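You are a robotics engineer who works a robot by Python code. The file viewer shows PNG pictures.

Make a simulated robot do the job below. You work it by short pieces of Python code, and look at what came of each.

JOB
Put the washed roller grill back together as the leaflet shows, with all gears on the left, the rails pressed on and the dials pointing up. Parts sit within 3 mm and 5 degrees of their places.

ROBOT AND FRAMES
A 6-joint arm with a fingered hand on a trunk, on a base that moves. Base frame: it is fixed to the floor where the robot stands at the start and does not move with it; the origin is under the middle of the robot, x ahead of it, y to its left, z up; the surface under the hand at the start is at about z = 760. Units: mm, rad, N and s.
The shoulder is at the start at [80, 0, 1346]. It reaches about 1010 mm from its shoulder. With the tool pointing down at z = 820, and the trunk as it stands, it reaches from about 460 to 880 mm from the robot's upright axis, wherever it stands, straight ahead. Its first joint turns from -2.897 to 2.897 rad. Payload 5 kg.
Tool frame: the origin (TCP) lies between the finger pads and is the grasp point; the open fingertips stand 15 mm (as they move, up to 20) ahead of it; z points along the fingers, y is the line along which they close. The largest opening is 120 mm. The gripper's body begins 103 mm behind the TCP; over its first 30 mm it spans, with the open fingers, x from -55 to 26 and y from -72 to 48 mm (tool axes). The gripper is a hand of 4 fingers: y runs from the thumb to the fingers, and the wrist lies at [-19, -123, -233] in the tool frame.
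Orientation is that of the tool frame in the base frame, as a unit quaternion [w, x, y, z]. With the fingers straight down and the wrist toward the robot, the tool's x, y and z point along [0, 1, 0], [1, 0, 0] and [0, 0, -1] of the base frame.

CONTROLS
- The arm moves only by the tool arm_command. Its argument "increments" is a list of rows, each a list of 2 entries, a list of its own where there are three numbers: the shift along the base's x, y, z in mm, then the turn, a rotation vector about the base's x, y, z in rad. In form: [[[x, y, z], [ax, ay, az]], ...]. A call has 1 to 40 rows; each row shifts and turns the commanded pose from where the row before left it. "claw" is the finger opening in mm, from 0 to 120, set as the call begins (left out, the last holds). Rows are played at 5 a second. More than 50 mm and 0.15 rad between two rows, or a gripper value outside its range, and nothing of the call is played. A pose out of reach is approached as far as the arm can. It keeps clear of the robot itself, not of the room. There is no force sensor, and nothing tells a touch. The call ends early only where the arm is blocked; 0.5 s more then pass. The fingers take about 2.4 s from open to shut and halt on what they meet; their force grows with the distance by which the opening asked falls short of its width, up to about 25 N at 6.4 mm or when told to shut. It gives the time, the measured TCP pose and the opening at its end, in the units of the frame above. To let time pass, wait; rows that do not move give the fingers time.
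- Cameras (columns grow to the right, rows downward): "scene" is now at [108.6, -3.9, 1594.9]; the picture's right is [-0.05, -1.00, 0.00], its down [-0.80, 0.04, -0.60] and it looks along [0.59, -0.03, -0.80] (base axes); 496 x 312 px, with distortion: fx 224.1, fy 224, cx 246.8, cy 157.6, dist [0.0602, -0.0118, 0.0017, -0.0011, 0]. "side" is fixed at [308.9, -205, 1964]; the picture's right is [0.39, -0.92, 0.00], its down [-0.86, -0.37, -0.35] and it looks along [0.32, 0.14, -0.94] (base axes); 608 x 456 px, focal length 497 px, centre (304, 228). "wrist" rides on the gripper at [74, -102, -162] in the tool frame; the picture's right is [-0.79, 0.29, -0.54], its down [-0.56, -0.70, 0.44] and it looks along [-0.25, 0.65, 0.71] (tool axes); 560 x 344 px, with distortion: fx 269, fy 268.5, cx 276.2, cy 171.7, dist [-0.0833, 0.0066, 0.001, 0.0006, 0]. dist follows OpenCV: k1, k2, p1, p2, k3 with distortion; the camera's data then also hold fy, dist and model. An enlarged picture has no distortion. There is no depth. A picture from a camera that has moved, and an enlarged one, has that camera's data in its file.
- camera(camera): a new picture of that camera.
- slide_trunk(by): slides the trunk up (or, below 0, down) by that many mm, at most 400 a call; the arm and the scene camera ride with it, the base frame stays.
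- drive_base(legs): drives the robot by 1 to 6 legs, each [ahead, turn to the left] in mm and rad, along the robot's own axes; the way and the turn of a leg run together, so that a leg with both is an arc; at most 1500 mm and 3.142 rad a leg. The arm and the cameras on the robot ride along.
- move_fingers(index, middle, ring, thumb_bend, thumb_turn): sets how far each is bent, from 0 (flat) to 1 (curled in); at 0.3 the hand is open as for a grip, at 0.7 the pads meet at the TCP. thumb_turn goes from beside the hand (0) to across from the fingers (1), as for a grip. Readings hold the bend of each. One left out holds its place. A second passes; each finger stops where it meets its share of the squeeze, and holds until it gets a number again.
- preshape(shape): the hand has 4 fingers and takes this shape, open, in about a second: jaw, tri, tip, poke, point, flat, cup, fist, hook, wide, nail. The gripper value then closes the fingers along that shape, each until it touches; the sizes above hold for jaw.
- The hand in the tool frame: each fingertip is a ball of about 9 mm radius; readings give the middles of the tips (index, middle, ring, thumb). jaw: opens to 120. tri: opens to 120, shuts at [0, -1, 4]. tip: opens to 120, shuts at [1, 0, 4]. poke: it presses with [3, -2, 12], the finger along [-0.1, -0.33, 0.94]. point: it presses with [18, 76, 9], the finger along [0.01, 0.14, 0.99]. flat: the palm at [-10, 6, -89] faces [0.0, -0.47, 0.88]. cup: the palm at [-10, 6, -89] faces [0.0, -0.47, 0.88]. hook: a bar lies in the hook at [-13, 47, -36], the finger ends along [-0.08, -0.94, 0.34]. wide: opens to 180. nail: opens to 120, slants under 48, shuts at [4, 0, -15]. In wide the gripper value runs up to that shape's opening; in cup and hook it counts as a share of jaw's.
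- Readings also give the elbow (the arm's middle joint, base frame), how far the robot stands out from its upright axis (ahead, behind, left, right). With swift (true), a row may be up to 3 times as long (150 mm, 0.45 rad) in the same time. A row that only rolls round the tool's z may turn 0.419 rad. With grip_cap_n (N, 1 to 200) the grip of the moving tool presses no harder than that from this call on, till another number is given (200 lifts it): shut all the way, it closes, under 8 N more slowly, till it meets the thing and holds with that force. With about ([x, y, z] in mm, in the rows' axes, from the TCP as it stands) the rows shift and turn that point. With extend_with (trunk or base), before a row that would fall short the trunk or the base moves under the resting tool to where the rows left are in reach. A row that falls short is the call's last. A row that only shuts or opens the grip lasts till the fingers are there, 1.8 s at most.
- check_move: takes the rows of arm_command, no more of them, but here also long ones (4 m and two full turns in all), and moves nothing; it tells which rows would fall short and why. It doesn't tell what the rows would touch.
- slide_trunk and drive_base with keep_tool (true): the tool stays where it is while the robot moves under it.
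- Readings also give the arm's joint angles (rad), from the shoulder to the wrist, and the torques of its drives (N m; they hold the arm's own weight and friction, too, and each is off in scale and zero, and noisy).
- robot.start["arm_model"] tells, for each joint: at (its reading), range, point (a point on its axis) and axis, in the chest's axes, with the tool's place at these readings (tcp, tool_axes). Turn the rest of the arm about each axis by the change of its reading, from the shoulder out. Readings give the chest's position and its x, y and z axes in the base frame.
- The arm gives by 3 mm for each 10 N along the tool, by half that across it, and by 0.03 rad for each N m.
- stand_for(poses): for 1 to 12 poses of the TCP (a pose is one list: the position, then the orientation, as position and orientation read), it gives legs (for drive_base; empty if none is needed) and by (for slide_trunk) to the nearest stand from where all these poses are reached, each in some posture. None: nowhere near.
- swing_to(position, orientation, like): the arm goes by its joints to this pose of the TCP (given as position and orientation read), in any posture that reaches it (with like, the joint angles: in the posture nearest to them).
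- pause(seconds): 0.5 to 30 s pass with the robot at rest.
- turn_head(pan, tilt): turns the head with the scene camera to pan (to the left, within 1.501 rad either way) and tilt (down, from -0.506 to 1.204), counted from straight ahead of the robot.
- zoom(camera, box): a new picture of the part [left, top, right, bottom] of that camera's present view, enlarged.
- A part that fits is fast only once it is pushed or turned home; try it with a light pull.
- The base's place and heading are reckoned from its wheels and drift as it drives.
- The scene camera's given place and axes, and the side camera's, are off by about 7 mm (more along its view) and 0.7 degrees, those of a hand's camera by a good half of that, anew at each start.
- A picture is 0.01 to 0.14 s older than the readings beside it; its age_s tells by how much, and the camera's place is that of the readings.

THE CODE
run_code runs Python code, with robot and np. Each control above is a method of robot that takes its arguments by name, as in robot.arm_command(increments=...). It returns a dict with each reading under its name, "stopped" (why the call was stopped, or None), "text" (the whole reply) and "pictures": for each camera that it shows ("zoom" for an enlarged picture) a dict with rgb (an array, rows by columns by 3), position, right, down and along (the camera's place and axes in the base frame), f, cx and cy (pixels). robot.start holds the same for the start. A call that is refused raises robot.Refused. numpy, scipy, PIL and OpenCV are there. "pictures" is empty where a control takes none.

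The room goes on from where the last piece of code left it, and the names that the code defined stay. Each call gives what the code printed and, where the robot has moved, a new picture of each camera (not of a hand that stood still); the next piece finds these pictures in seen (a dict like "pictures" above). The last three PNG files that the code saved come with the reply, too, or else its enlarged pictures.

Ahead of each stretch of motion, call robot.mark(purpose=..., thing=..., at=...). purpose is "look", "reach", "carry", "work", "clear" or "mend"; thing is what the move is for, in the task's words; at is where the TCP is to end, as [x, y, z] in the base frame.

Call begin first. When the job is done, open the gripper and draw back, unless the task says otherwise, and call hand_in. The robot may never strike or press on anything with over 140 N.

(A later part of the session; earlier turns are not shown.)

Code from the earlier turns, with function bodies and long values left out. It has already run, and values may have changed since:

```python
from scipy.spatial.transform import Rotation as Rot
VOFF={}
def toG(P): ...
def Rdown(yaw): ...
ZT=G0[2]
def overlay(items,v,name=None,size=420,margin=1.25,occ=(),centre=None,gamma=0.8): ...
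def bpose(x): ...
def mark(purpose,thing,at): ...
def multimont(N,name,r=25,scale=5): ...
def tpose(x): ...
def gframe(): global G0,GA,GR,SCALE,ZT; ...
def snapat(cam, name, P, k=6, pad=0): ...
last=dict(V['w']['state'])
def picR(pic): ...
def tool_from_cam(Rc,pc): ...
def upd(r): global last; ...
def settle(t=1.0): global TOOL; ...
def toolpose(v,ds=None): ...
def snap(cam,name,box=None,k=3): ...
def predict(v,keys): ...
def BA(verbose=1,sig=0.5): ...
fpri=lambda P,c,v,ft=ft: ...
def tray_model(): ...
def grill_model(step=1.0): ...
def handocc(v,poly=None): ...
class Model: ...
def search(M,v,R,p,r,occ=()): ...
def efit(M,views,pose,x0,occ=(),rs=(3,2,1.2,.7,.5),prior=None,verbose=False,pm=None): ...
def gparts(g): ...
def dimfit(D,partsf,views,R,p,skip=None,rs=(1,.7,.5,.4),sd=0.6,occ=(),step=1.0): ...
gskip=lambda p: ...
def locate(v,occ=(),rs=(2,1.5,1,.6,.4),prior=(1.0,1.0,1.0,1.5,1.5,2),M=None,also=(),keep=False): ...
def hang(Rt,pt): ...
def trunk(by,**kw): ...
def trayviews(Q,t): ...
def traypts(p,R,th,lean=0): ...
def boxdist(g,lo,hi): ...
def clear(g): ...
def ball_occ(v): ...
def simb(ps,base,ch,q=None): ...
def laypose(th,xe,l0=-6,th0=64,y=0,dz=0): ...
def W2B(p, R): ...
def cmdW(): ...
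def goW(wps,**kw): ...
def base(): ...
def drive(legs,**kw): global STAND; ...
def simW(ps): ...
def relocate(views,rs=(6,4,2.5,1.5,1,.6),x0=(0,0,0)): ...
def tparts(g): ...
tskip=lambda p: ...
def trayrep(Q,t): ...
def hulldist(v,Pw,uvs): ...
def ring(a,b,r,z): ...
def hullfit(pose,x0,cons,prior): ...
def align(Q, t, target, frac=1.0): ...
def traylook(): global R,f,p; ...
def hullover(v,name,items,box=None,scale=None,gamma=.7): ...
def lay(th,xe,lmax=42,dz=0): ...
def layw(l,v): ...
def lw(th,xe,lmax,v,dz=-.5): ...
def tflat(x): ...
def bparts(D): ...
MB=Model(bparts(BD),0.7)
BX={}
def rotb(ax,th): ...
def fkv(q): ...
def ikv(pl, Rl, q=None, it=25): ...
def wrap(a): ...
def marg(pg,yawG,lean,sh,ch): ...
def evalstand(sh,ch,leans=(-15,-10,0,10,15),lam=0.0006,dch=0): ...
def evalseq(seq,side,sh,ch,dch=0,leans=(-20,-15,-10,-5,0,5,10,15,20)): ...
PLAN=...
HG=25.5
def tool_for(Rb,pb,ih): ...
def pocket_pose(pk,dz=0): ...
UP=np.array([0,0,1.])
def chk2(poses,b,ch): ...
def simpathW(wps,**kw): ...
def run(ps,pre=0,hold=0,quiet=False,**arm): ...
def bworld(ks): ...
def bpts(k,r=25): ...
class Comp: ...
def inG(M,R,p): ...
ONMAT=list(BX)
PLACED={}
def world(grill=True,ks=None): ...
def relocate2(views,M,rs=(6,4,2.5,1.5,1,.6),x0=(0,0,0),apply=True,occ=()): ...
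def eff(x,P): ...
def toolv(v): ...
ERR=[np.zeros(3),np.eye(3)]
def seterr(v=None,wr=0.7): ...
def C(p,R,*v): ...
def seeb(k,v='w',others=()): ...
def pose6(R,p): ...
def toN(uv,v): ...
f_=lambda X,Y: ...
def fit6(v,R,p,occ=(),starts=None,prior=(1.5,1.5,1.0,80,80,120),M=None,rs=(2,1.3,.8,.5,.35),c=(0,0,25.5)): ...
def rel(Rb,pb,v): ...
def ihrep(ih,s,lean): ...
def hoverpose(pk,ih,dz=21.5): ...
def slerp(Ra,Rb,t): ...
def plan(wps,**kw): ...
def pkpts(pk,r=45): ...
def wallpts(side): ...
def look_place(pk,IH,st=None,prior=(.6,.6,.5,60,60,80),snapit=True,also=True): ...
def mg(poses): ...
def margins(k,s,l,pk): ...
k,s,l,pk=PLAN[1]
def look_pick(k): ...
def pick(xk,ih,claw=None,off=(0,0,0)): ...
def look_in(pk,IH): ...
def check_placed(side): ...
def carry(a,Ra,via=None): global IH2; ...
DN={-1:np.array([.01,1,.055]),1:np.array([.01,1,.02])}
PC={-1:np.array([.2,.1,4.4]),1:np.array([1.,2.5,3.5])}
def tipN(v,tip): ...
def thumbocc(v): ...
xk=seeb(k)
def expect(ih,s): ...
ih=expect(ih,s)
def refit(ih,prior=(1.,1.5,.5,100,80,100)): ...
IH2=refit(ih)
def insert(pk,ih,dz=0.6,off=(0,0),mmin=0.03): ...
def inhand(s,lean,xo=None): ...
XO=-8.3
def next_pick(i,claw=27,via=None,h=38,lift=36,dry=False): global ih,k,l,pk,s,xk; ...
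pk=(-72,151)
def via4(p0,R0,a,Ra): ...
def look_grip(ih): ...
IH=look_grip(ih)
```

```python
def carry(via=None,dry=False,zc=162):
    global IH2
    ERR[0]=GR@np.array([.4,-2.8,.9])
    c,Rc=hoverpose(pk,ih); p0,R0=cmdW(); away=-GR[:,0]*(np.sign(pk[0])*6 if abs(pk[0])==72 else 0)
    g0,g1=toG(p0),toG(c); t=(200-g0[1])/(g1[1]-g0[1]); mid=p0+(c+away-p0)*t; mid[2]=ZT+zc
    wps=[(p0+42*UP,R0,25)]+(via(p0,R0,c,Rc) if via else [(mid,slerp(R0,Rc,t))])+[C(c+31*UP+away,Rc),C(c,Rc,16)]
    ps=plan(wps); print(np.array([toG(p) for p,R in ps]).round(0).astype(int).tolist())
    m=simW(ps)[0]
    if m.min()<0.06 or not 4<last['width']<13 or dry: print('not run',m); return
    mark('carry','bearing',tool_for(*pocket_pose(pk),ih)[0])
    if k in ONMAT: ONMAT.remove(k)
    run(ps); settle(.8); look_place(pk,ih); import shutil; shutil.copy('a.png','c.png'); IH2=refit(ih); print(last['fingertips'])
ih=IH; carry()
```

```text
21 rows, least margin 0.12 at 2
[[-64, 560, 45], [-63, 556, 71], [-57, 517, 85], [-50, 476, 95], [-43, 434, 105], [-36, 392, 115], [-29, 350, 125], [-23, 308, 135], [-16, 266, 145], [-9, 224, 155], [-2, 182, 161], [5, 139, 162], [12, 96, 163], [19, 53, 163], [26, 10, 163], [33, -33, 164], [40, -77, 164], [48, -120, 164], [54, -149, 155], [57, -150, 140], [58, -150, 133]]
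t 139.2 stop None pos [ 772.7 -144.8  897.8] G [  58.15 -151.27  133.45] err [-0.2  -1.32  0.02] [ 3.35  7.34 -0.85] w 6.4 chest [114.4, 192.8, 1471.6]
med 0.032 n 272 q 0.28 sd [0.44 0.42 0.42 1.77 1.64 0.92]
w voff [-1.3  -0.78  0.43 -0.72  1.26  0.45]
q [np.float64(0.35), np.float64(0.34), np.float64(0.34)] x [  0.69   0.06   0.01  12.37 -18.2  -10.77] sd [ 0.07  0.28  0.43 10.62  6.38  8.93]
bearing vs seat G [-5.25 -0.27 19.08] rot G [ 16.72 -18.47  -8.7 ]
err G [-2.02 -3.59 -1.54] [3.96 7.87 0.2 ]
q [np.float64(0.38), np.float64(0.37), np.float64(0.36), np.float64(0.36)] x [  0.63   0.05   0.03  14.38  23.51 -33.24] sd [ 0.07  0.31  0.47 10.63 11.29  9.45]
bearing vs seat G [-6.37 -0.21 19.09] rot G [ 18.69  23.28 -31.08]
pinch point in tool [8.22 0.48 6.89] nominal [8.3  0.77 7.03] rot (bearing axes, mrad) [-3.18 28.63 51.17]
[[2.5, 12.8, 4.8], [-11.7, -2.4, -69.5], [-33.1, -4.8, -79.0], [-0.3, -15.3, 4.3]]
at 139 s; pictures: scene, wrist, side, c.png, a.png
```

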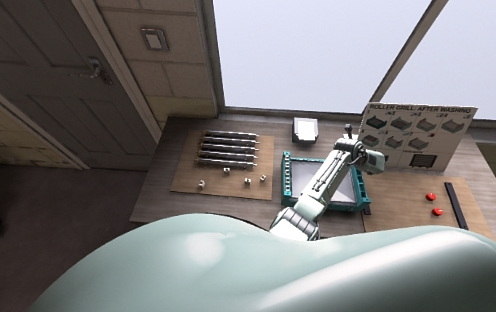

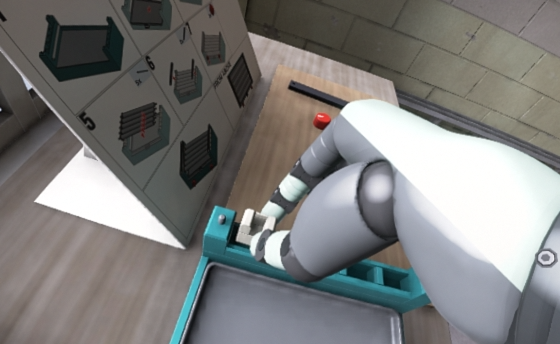

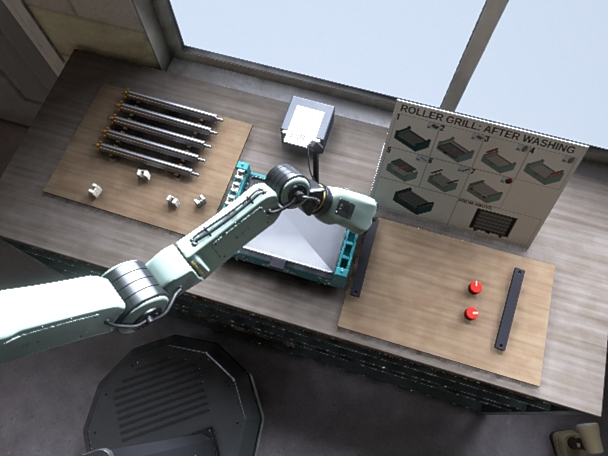

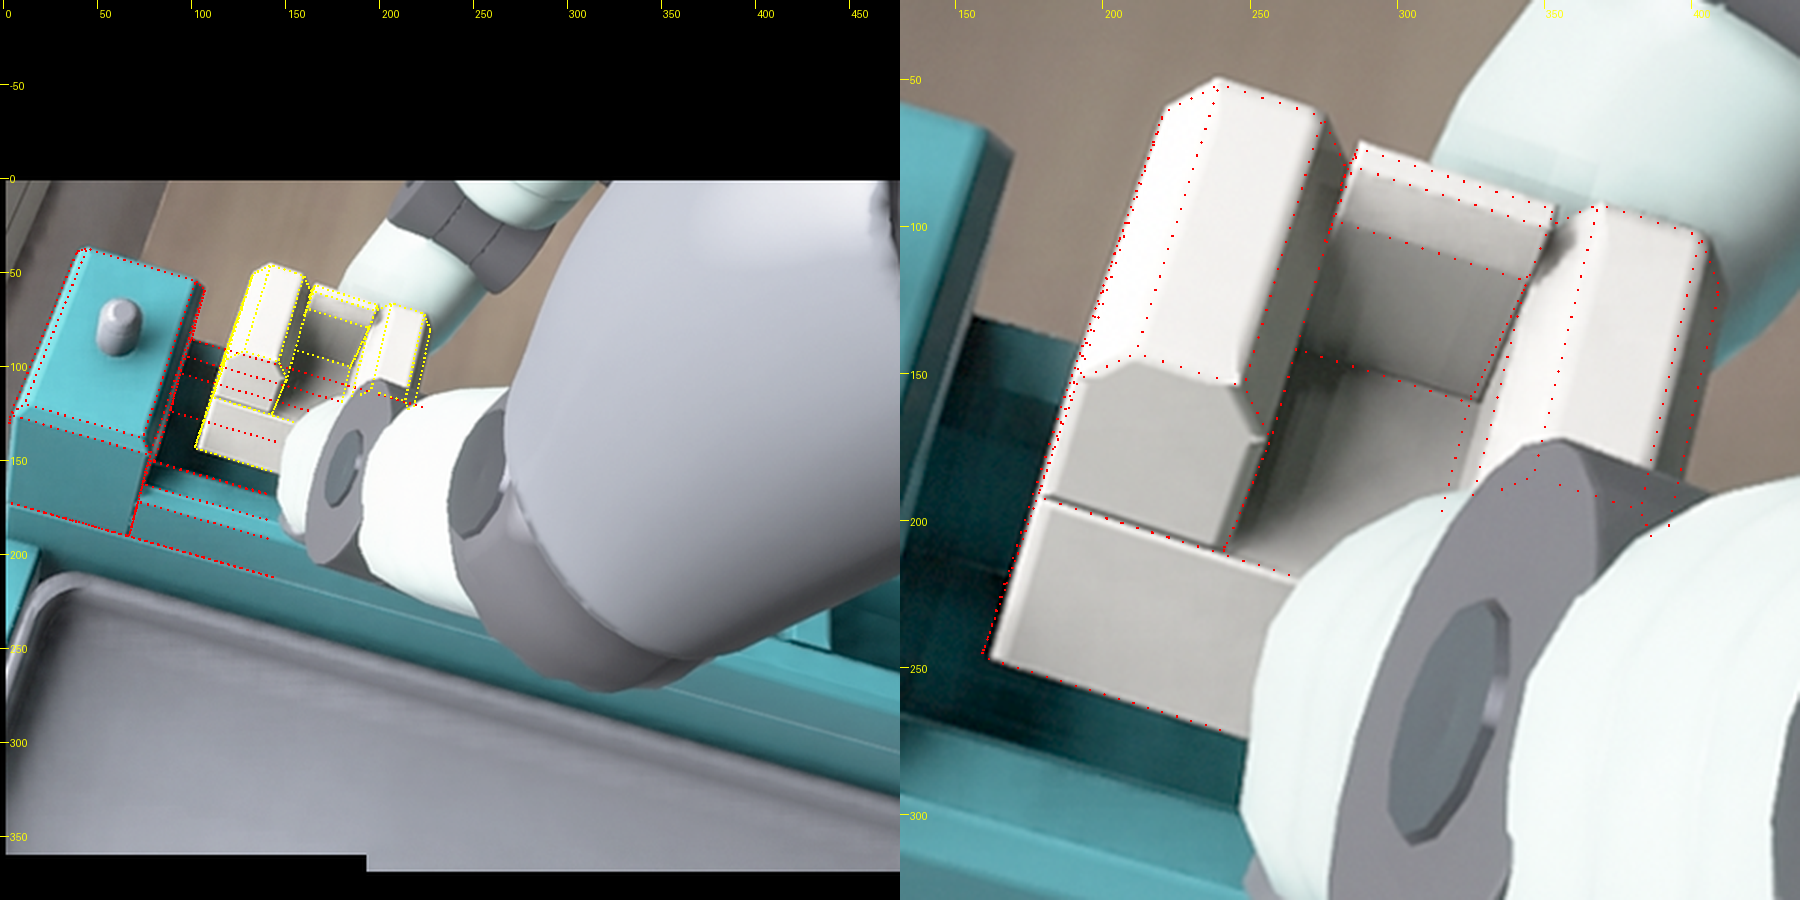

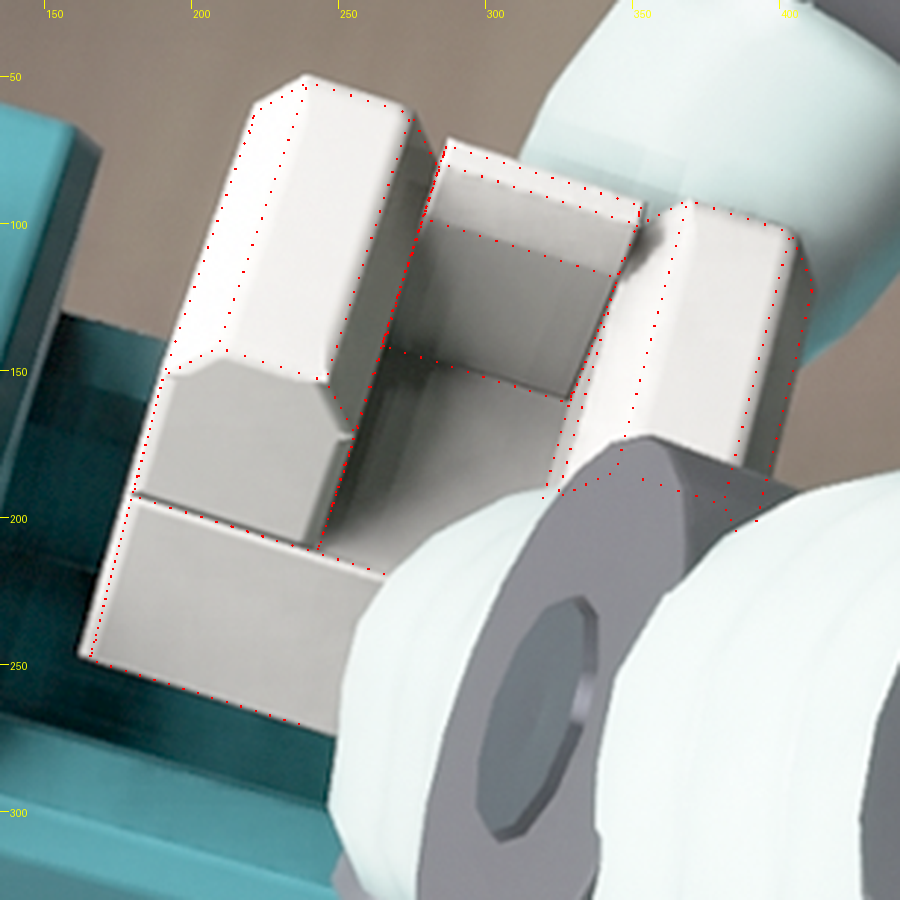

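```python
def tweak(ih,rv):
    c=np.array([0,0,HG]); R=ih[0]@Rot.from_rotvec(np.array(rv)*1e-3).as_matrix(); return R,ih[0]@c+ih[1]-R@c
IH2=tweak(IH2,[0,-22,10])
if insert(pk,IH2,dz=0.8):
    settle(.5); d=look_in(pk,IH2)
```

```text
margins [0.98 0.99 0.99 1.   1.01 1.02 1.03 1.03]
t 141.1 stop None pos [ 778.9 -144.5  879.5] G [  64.35 -151.62  115.15] err [ 0.65 -2.13  0.04] [ 3.75  4.23 -6.85] w 6.1 chest [114.2, 192.9, 1471.6]
med 0.023 n 178 q 0.27 sd [0.44 0.43 0.49 1.78 1.7  1.  ]
w voff [-1.03 -1.94  0.17 -1.25  1.    1.75]
q [np.float64(0.22), np.float64(0.22), np.float64(0.16)] x [ -0.09  -0.13   0.29 -19.    20.28 -23.6 ] sd [ 0.1   0.38  0.57 16.7  11.61 13.57]
bearing vs seat G [ 0.13 -1.61  2.7 ] rot G [-19.85  20.8  -28.47]
err G [-0.95 -4.52  0.07] [ 1.89  5.98 -4.73]
at 141 s; pictures: scene, wrist, side, a.png
```

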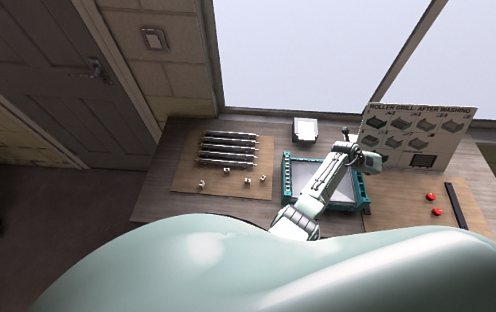

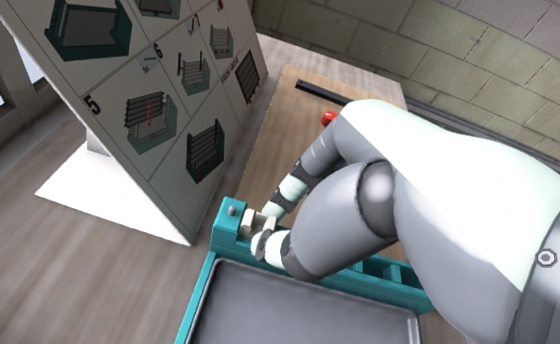

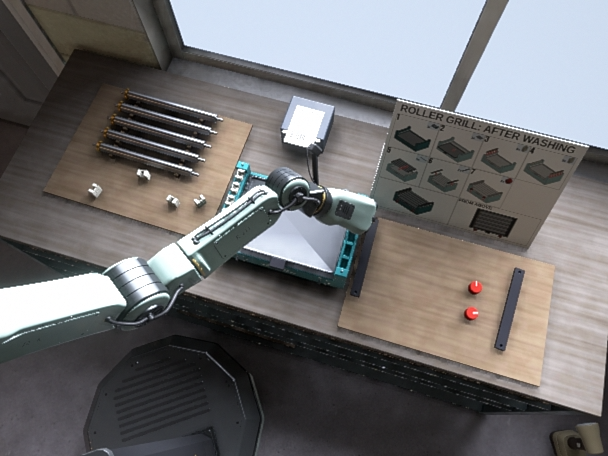

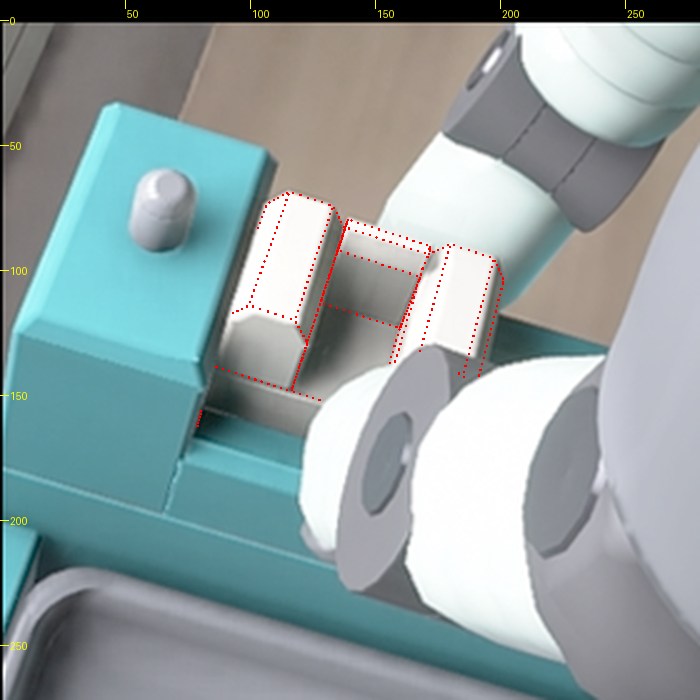

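```python
XO=0.
def via5(p0,R0,a,Ra):
    g0,g1=toG(p0),toG(a); t=(200-g0[1])/(g1[1]-g0[1]); m=p0+(a-p0)*t; m[2]=ZT+146
    return [(m,slerp(R0,Ra,.4)),C(a+42*UP+(p0-a)*[.17,.17,0],slerp(R0,Ra,.8))]
next_pick(6,claw=27,via=via5,h=34); check_placed(-1)
```

```text
19 rows, least margin 0.16 at 17
[[64, -149, 126], [63, -144, 148], [57, -103, 150], [50, -61, 150], [44, -18, 149], [37, 24, 149], [31, 66, 148], [24, 109, 147], [18, 151, 147], [11, 193, 143], [5, 234, 133], [-2, 274, 120], [-8, 315, 107], [-14, 355, 93], [-20, 395, 81], [-26, 434, 73], [-32, 471, 70], [-38, 509, 68], [-40, 524, 67]]
t 146.8 stop None pos [603.1 512.9 831.5] G [-41.17 520.65  67.15] err [-0.77 -3.35  0.49] [ 2.24  3.71 -2.48] w 28.4 chest [114.2, 193.0, 1471.6]
b5 q 0.46 shift G [-1.45 -1.34  0.  ] 1.6
err G [-1.88 -3.83 -0.83] [ 1.86  3.85 -1.73]
[[1.6, 22.9, 5.3], [-12.5, -4.9, -55.3], [-33.2, -8.3, -66.4], [-0.4, -22.6, 3.0]]
med 0.068 n 937 q 0.28 sd [0.84 0.85 0.91 0.95 0.83 1.03]
s voff [-0.13 -0.08  0.   -0.12  0.33  0.03]
at 147 s; pictures: scene, wrist, side, a.png, b.png
```

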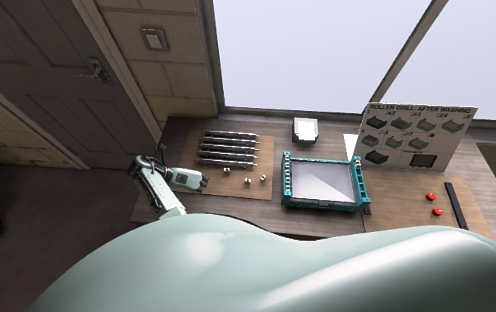

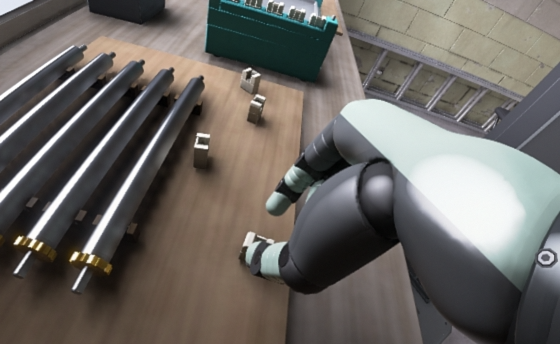

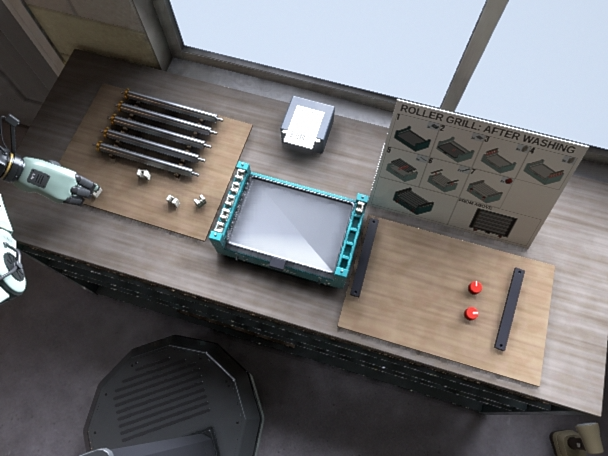

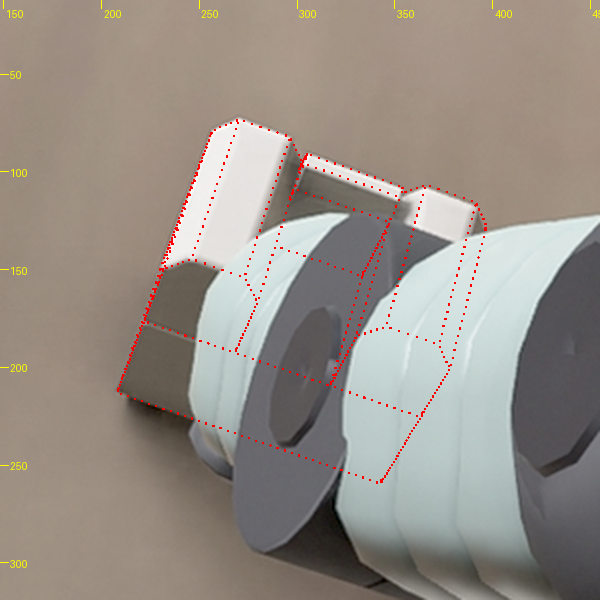

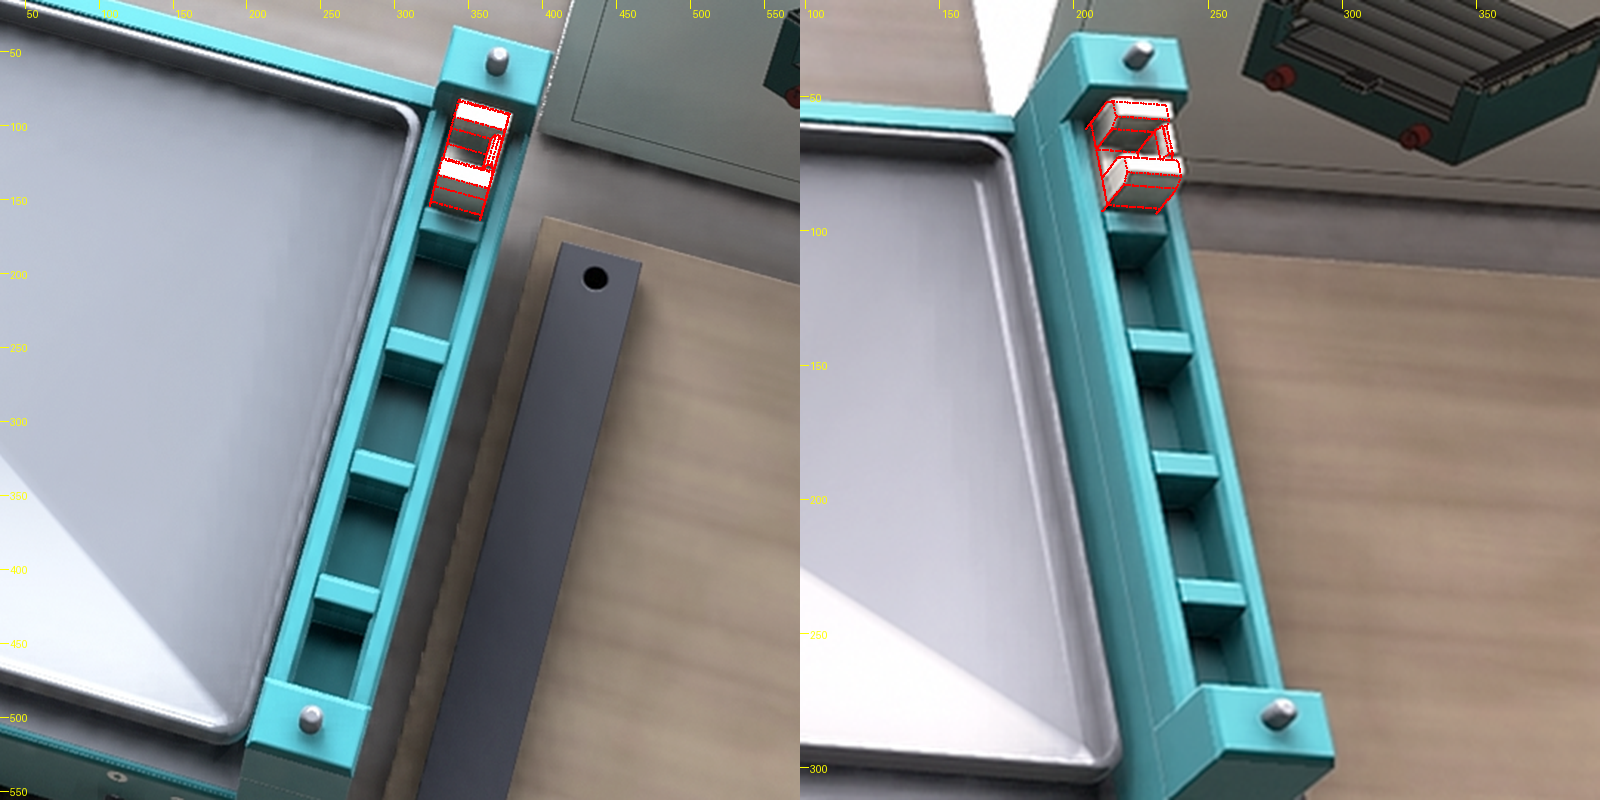

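```python
XO=-8.3; ih=inhand(s,l)
a,Ra=pick(xk,ih); ih=tweak(ih,[-10,0,65]); carry()
```

```text
t 149.5 stop None pos [595.9 513.4 798. ] G [-48.27 521.9   33.65] err [-0.39 -3.57 -0.4 ] [ 3.27  4.62 -9.98] w 12.2 chest [115.6, 192.6, 1470.7]
[[1.7, 12.6, 5.0], [-11.7, -5.3, -57.6], [-32.8, -7.7, -67.9], [0.9, -15.6, 3.7]] [0.67, 0.94, 0.96, 0.65, 1.0]
20 rows, least margin 0.11 at 2
[[-48, 525, 46], [-47, 521, 72], [-43, 483, 87], [-38, 441, 98], [-34, 398, 109], [-29, 356, 120], [-25, 314, 131], [-20, 272, 142], [-15, 230, 153], [-11, 187, 161], [-6, 144, 162], [-1, 100, 163], [3, 57, 163], [8, 13, 163], [13, -30, 164], [17, -74, 164], [22, -117, 164], [26, -149, 156], [26, -150, 140], [26, -150, 134]]
t 154.0 stop None pos [ 741.9 -151.1  899.8] G [  26.86 -154.29  135.45] err [ 1.58 -4.33  1.91] [ 0.39 10.16 -9.98] w 11.6 chest [113.7, 192.6, 1470.7]
med 0.034 n 362 q 0.23 sd [0.46 0.39 0.3  1.78 1.66 1.  ]
w voff [-0.97 -0.85 -0.19 -0.46  0.66  0.22]
q [np.float64(0.43), np.float64(0.43), np.float64(0.38)] x [ -1.11   0.48  -0.11   2.3   22.77 -61.74] sd [ 0.07  0.3   0.43 12.14 10.73  9.92]
bearing vs seat G [-2.6  -2.04 20.55] rot G [ -0.2   30.23 -68.51]
err G [-0.28 -5.28  0.12] [-1.04 10.23 -7.96]
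q [np.float64(0.48), np.float64(0.46), np.float64(0.45), np.float64(0.45)] x [ -1.12   0.69   0.04  -4.93  20.75 -58.62] sd [ 0.07  0.32  0.47 11.71 10.85  9.72]
bearing vs seat G [-2.57 -2.02 20.71] rot G [ -7.42  28.24 -65.36]
pinch point in tool [7.21 0.19 6.57] nominal [8.3  0.77 7.03] rot (bearing axes, mrad) [-15.59  20.28   6.28]
[[2.7, 13.4, 4.8], [-10.8, -3.0, -68.7], [-33.1, -5.8, -77.4], [1.2, -14.6, 2.8]]
at 154 s; pictures: scene, wrist, side, c.png, a.png
```

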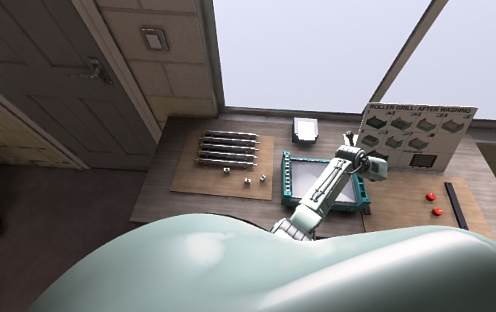

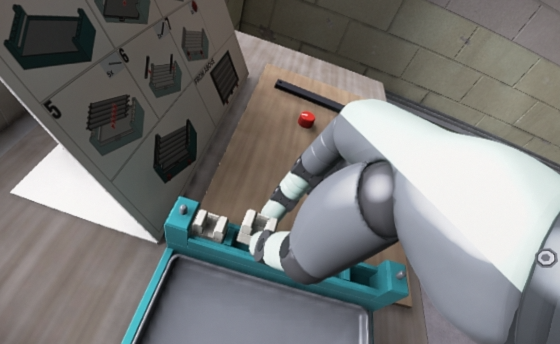

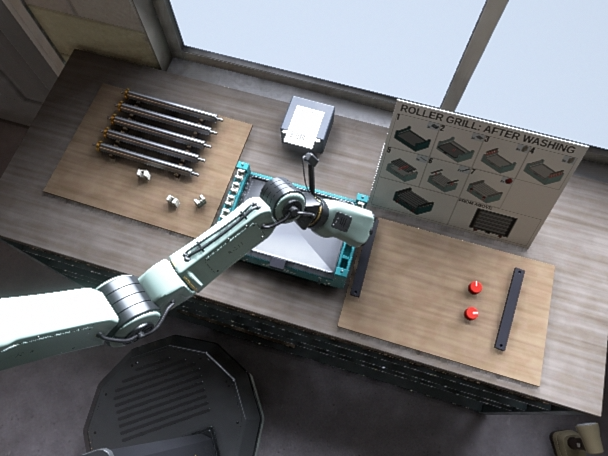

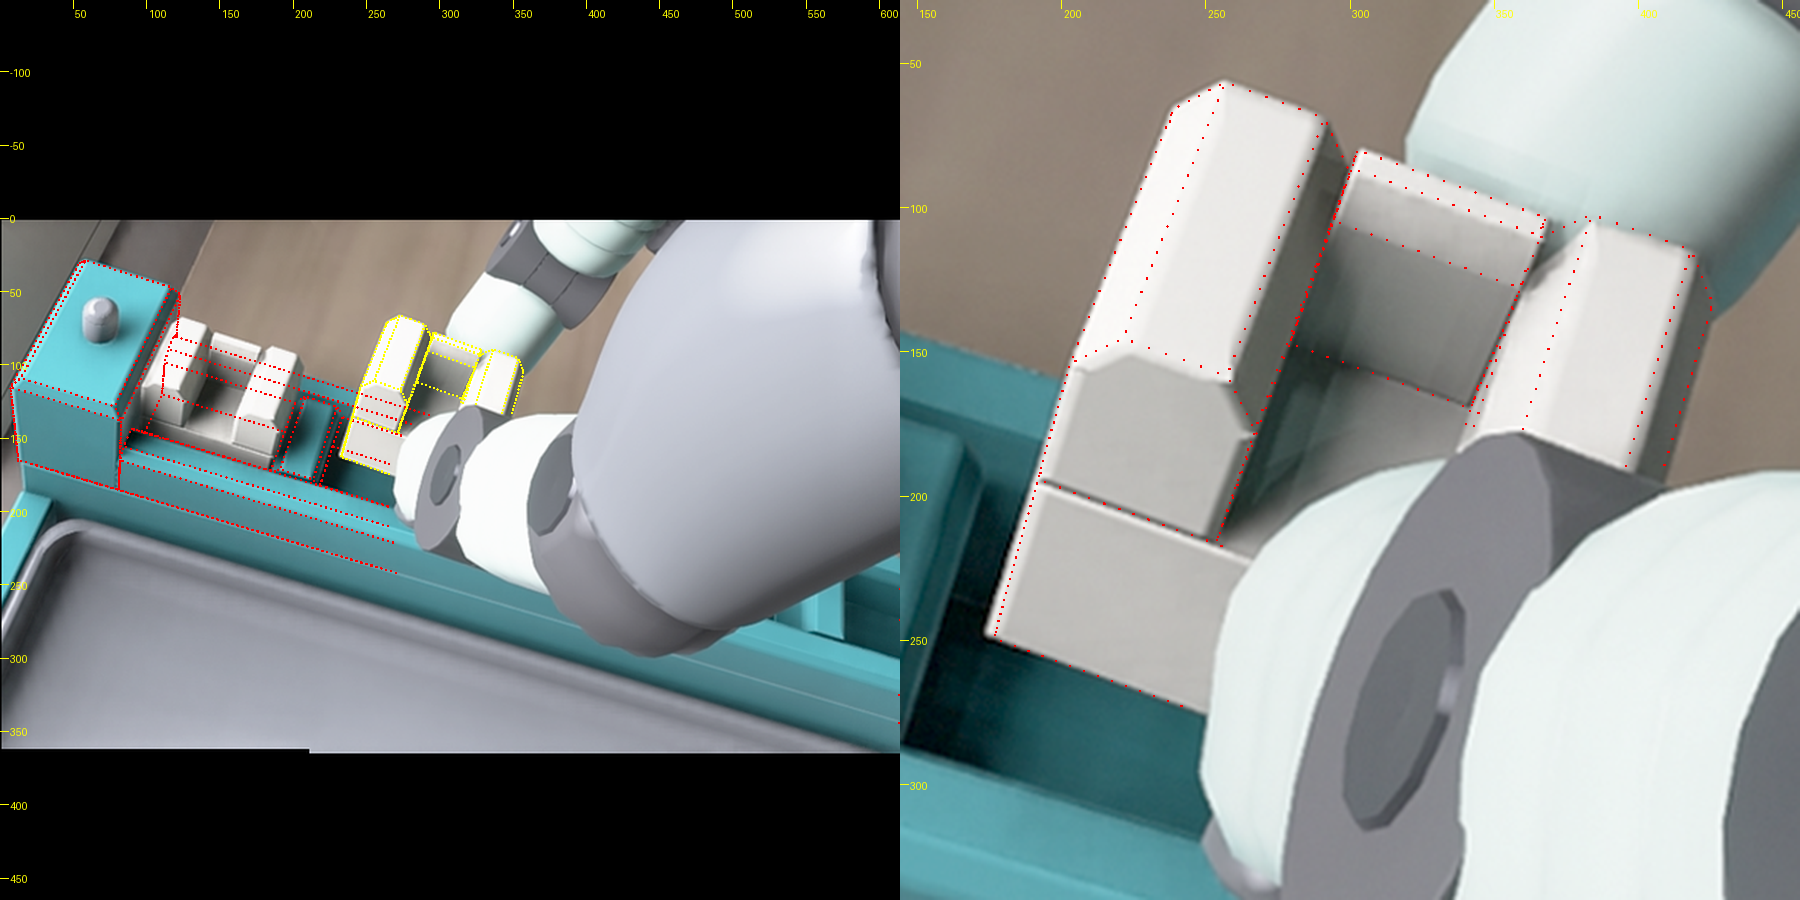

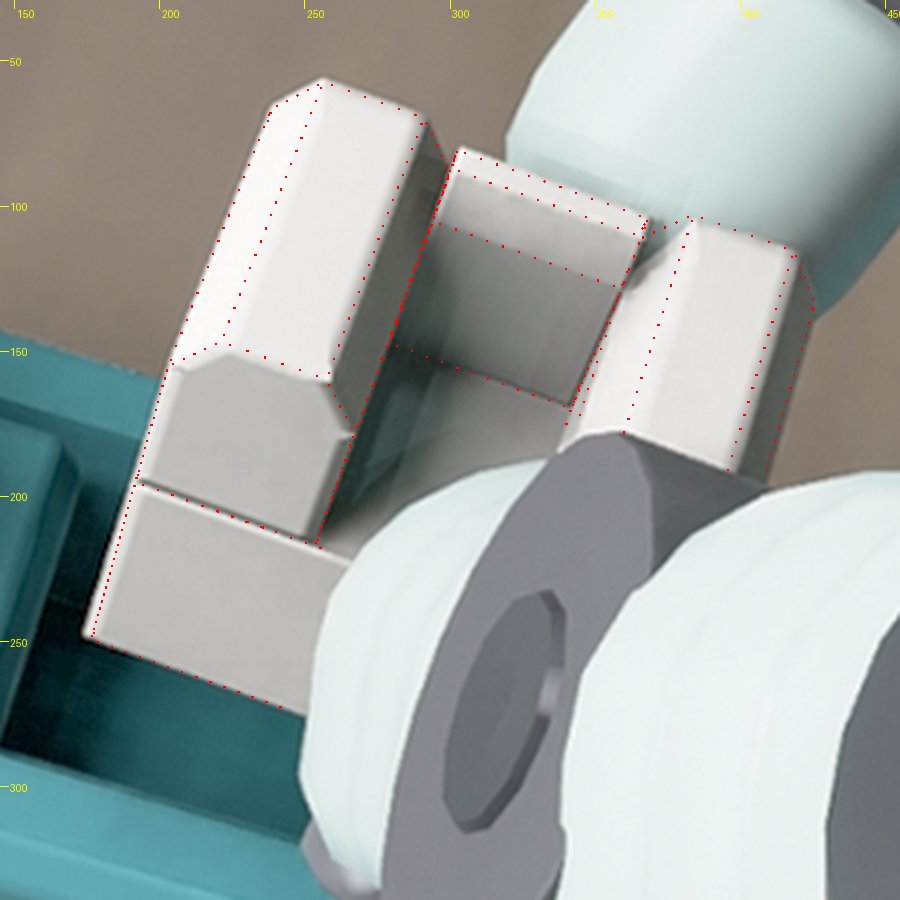

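```python
IH2=tweak(IH2,[0,-12,0])
import shutil
if insert(pk,IH2,dz=0.6):
    settle(.5); d=look_in(pk,IH2); shutil.copy('a.png','c.png')
    if d[2]<4.5 and np.abs(d[:2]).max()<2.2:
        PLAN[7]=('b9',-1,20,(0,-151))
        def via9(p0,R0,a,Ra):
            g0,g1=toG(p0),toG(a); t=(205-g0[1])/(g1[1]-g0[1]); m=p0+(a-p0)*t; m[2]=ZT+147
            return [(m,slerp(R0,Ra,.45)),C(a+65*UP+(p0-a)*[.02,.02,0],slerp(R0,Ra,.8))]
        next_pick(7,claw=27,via=via9,h=34)
```

```text
margins [0.96 0.98 0.98 0.99 0.99 1.   1.01 1.02 1.03]
t 156.1 stop None pos [ 742.5 -149.6  878.9] G [  27.62 -152.86  114.55] err [ 0.6  -4.24  1.25] [ 2.71  7.54 -7.67] w 11.6 chest [113.6, 192.6, 1470.7]
med 0.025 n 408 q 0.27 sd [0.45 0.37 0.29 1.78 1.64 1.03]
w voff [-1.24 -1.56  0.06 -0.83  0.48 -1.2 ]
q [np.float64(0.29), np.float64(0.26), np.float64(0.25)] x [  0.07  -0.5    0.64 -20.14 -31.48   9.92] sd [ 0.06  0.36  0.58 18.48 13.12 10.48]
bearing vs seat G [ 0.13 -0.76  1.21] rot G [-18.6  -31.13   7.34]
err G [-1.02 -5.05  0.07] [ 0.86  7.5  -8.12]
13 rows, least margin 0.17 at 11
[[27, -149, 124], [27, -142, 147], [24, -100, 149], [22, -56, 149], [19, -13, 148], [16, 31, 148], [14, 75, 148], [11, 118, 148], [8, 162, 147], [6, 204, 139], [4, 235, 111], [3, 253, 79], [2, 256, 66]]
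t 160.4 stop None pos [673.5 249.5 831.6] G [  1.07 251.29  67.25] err [-0.85 -4.76  0.93] [-2.12  0.99 -9.7 ] w 30.4 chest [113.2, 192.9, 1470.7]
b9 q 0.48 shift G [ 0.51 -0.44  0.  ] 3.4
err G [-0.07 -4.78  0.19] [ 0.44  1.46 -5.04]
[[0.7, 23.5, 4.9], [-11.6, -4.0, -56.3], [-32.5, -8.5, -65.3], [-0.3, -23.8, 2.8]]
at 160 s; pictures: scene, wrist, side, c.png, a.png
```

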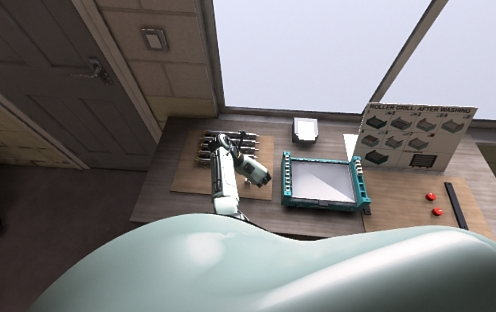

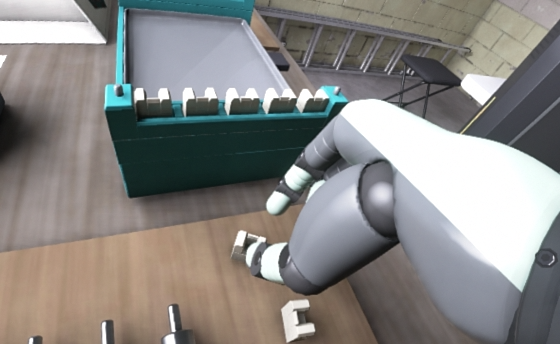

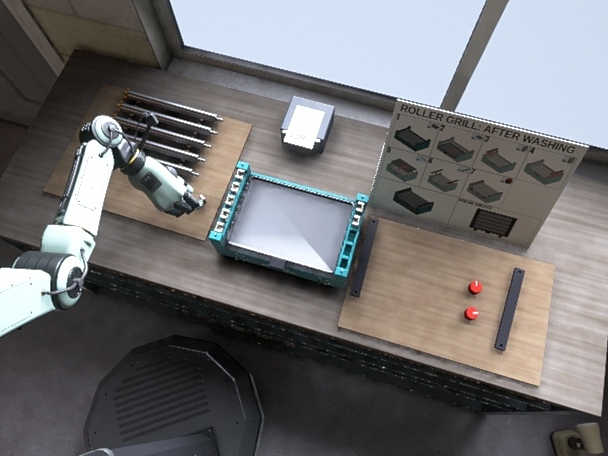

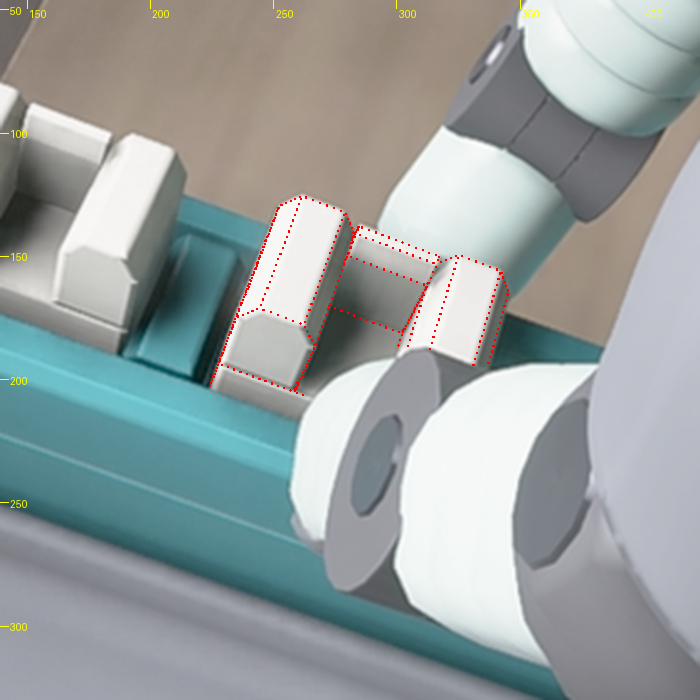

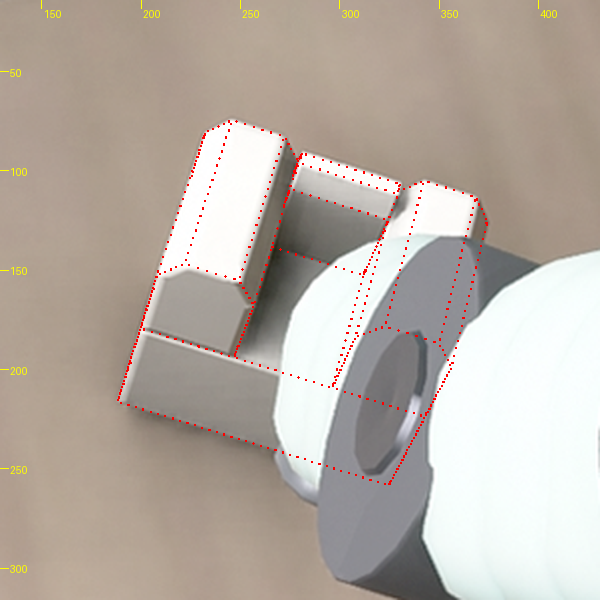

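```python
a,Ra=pick(xk,ih); ih=tweak(ih,[-10,0,40])
def via(p0,R0,c,Rc):
    g0,g1=toG(p0),toG(c); t=(215-g0[1])/(g1[1]-g0[1]); m=p0+(c-p0)*t; m[2]=ZT+162; return [(m,slerp(R0,Rc,.7))]
carry(via)
```

```text
t 163.4 stop None pos [675.6 251.2 798.4] G [  3.34 252.76  34.05] err [ 0.77 -4.    1.02] [  1.35   6.21 -10.31] w 12.4 chest [114.8, 192.5, 1471.3]
[[2.4, 12.2, 3.5], [-10.7, -4.8, -61.3], [-33.0, -7.9, -70.0], [0.2, -15.1, 2.8]] [0.68, 0.96, 0.98, 0.66, 1.0]
15 rows, least margin 0.19 at 1
[[3, 257, 45], [3, 255, 72], [2, 241, 105], [2, 224, 137], [1, 189, 160], [-1, 146, 162], [-2, 102, 163], [-3, 58, 163], [-5, 14, 163], [-6, -29, 164], [-8, -73, 164], [-9, -117, 164], [-10, -149, 156], [-10, -150, 140], [-10, -150, 134]]
t 166.9 stop None pos [ 704.6 -153.9  897.3] G [ -10.53 -153.14  132.95] err [ 0.11 -3.17 -0.59] [ 3.77  7.26 -4.01] w 10.4 chest [115.3, 191.9, 1470.7]
med 0.033 n 506 q 0.25 sd [0.46 0.41 0.31 1.77 1.66 1.41]
w voff [-1.27 -1.09  0.07 -0.49  0.47 -1.57]
q [np.float64(0.39), np.float64(0.35), np.float64(0.35)] x [ 0.88  1.12 -0.41 16.36 16.56  4.65] sd [ 0.06  0.29  0.43  9.79 11.94 10.58]
bearing vs seat G [-1.37 -0.35 20.28] rot G [19.34 21.76  5.22]
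err G [-1.27 -4.77  0.14] [ 3.27  6.23 -2.94]
q [np.float64(0.43), np.float64(0.43), np.float64(0.41), np.float64(0.41)] x [ 0.91  1.52 -0.04  6.64 18.24  1.34] sd [ 0.07  0.31  0.47 10.85 11.15 10.26]
bearing vs seat G [-1.38 -0.2  20.65] rot G [ 9.61 23.44  1.94]
pinch point in tool [ 9.06 -0.81  7.29] nominal [8.3  0.77 7.03] rot (bearing axes, mrad) [-3.72 18.37 41.25]
[[3.3, 12.6, 4.4], [-11.4, -4.6, -69.0], [-33.6, -6.0, -76.9], [0.2, -15.1, 2.8]]
at 167 s; pictures: scene, wrist, side, c.png, a.png
```

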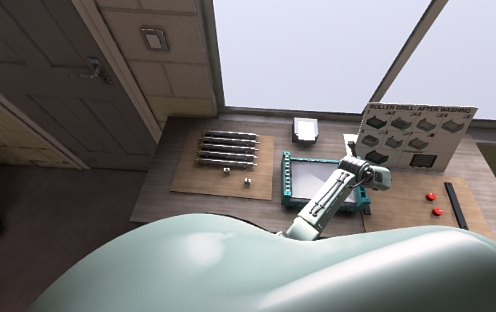

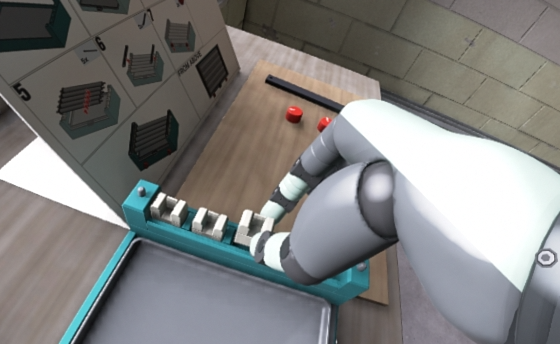

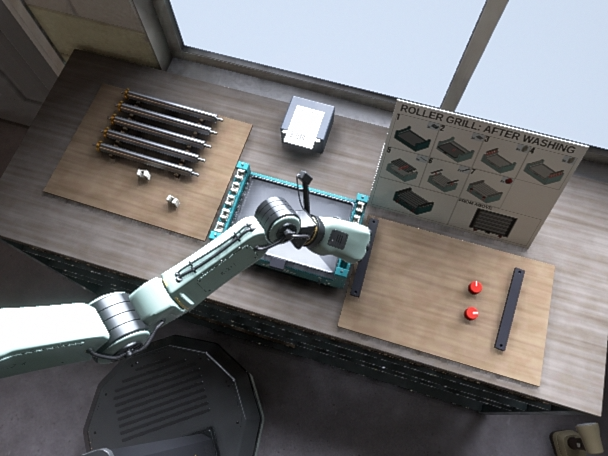

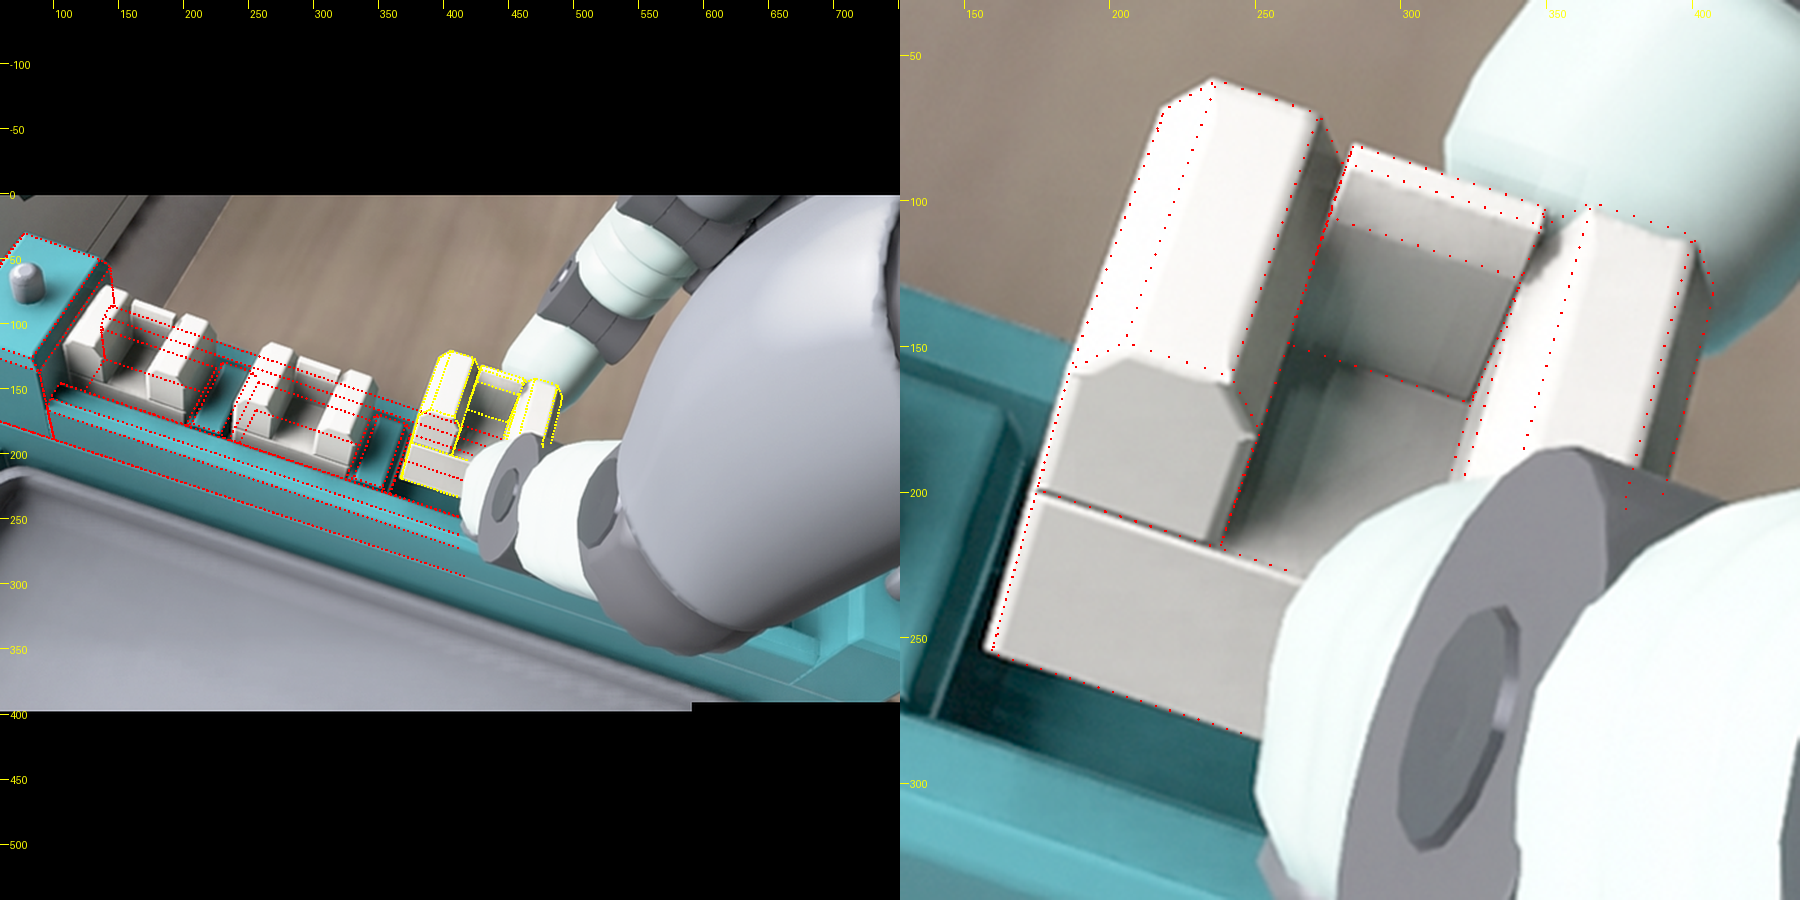

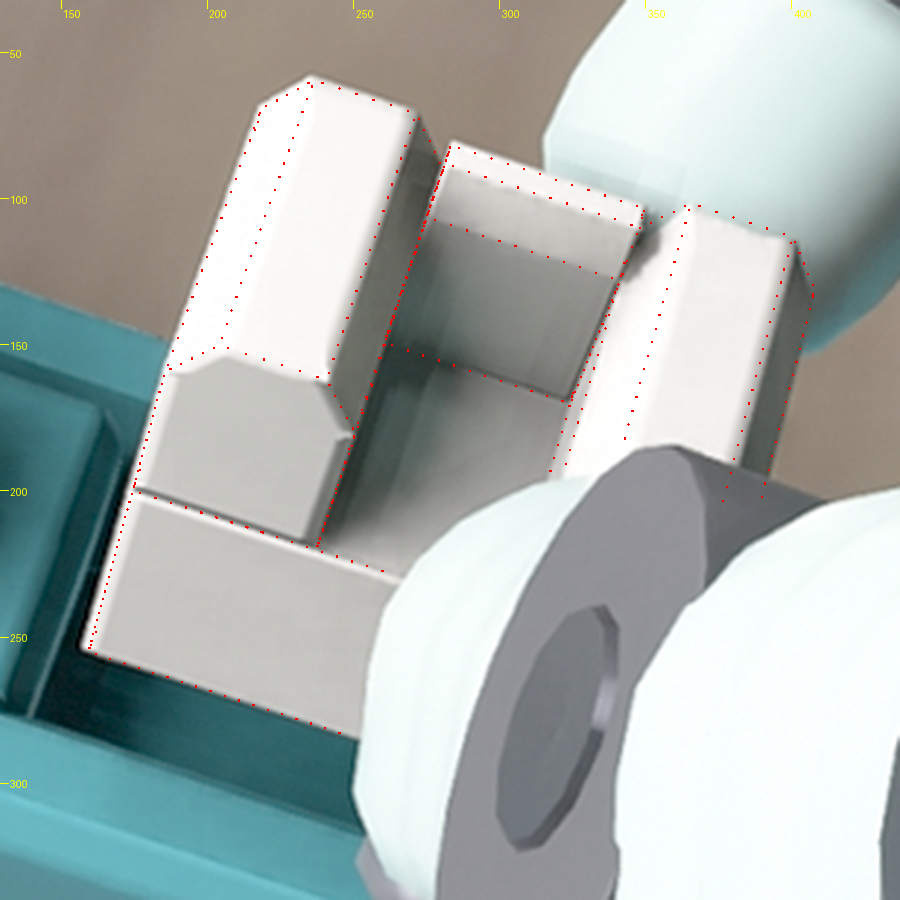

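```python
IH2=tweak(IH2,[0,-12,0])
if insert(pk,IH2,dz=0.6):
    settle(.5); d=look_in(pk,IH2); shutil.copy('a.png','c.png')
    if d[2]<4.5 and np.abs(d[:2]).max()<2.2:
        XO=0.; PLAN[8]=('b6',-1,0,(-36,-151))
        next_pick(8,claw=20,h=38)
```

```text
margins [0.95 0.95 0.96 0.96 0.97 0.98 0.99 1.  ]
t 169.0 stop None pos [ 705.3 -154.8  879.3] G [  -9.92 -154.11  114.95] err [ 0.12 -4.64  1.58] [ 5.29  7.39 -0.11] w 10.6 chest [115.4, 192.1, 1470.7]
med 0.028 n 489 q 0.25 sd [0.43 0.38 0.32 1.79 1.64 1.42]
w voff [-1.93 -1.39  0.39 -0.83  0.91 -1.67]
q [np.float64(0.27), np.float64(0.21), np.float64(0.21)] x [  0.37  -0.3    0.37 -12.14  23.55 -12.76] sd [ 0.07  0.35  0.57 15.62 11.56  9.94]
bearing vs seat G [-0.15 -0.87  1.02] rot G [-11.61  26.4  -11.9 ]
err G [-1.11 -5.07  0.21] [ 2.84  7.21 -1.22]
17 rows, least margin 0.69 at 9
[[-10, -149, 124], [-9, -143, 147], [-6, -103, 149], [-2, -62, 150], [2, -21, 150], [5, 20, 150], [9, 62, 150], [12, 103, 150], [16, 144, 150], [19, 185, 149], [23, 225, 141], [26, 261, 128], [29, 297, 115], [32, 333, 102], [35, 369, 89], [38, 406, 76], [39, 420, 71]]
t 174.1 stop None pos [693.3 418.1 835.8] G [ 38.54 416.87  71.45] err [ 0.02 -3.23  0.46] [-7.23 -3.67 -7.03] w 17.6 chest [115.1, 192.3, 1470.7]
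b6 q 0.53 shift G [ 2.05 -1.85  0.  ] 0.1
err G [ 1.86 -3.26  0.94] [-9.2  -2.6  -5.43]
[[2.2, 18.8, 5.3], [-12.5, -3.0, -55.6], [-33.0, -8.3, -66.2], [-0.1, -20.8, 4.5]]
at 174 s; pictures: scene, wrist, side, c.png, a.png
```

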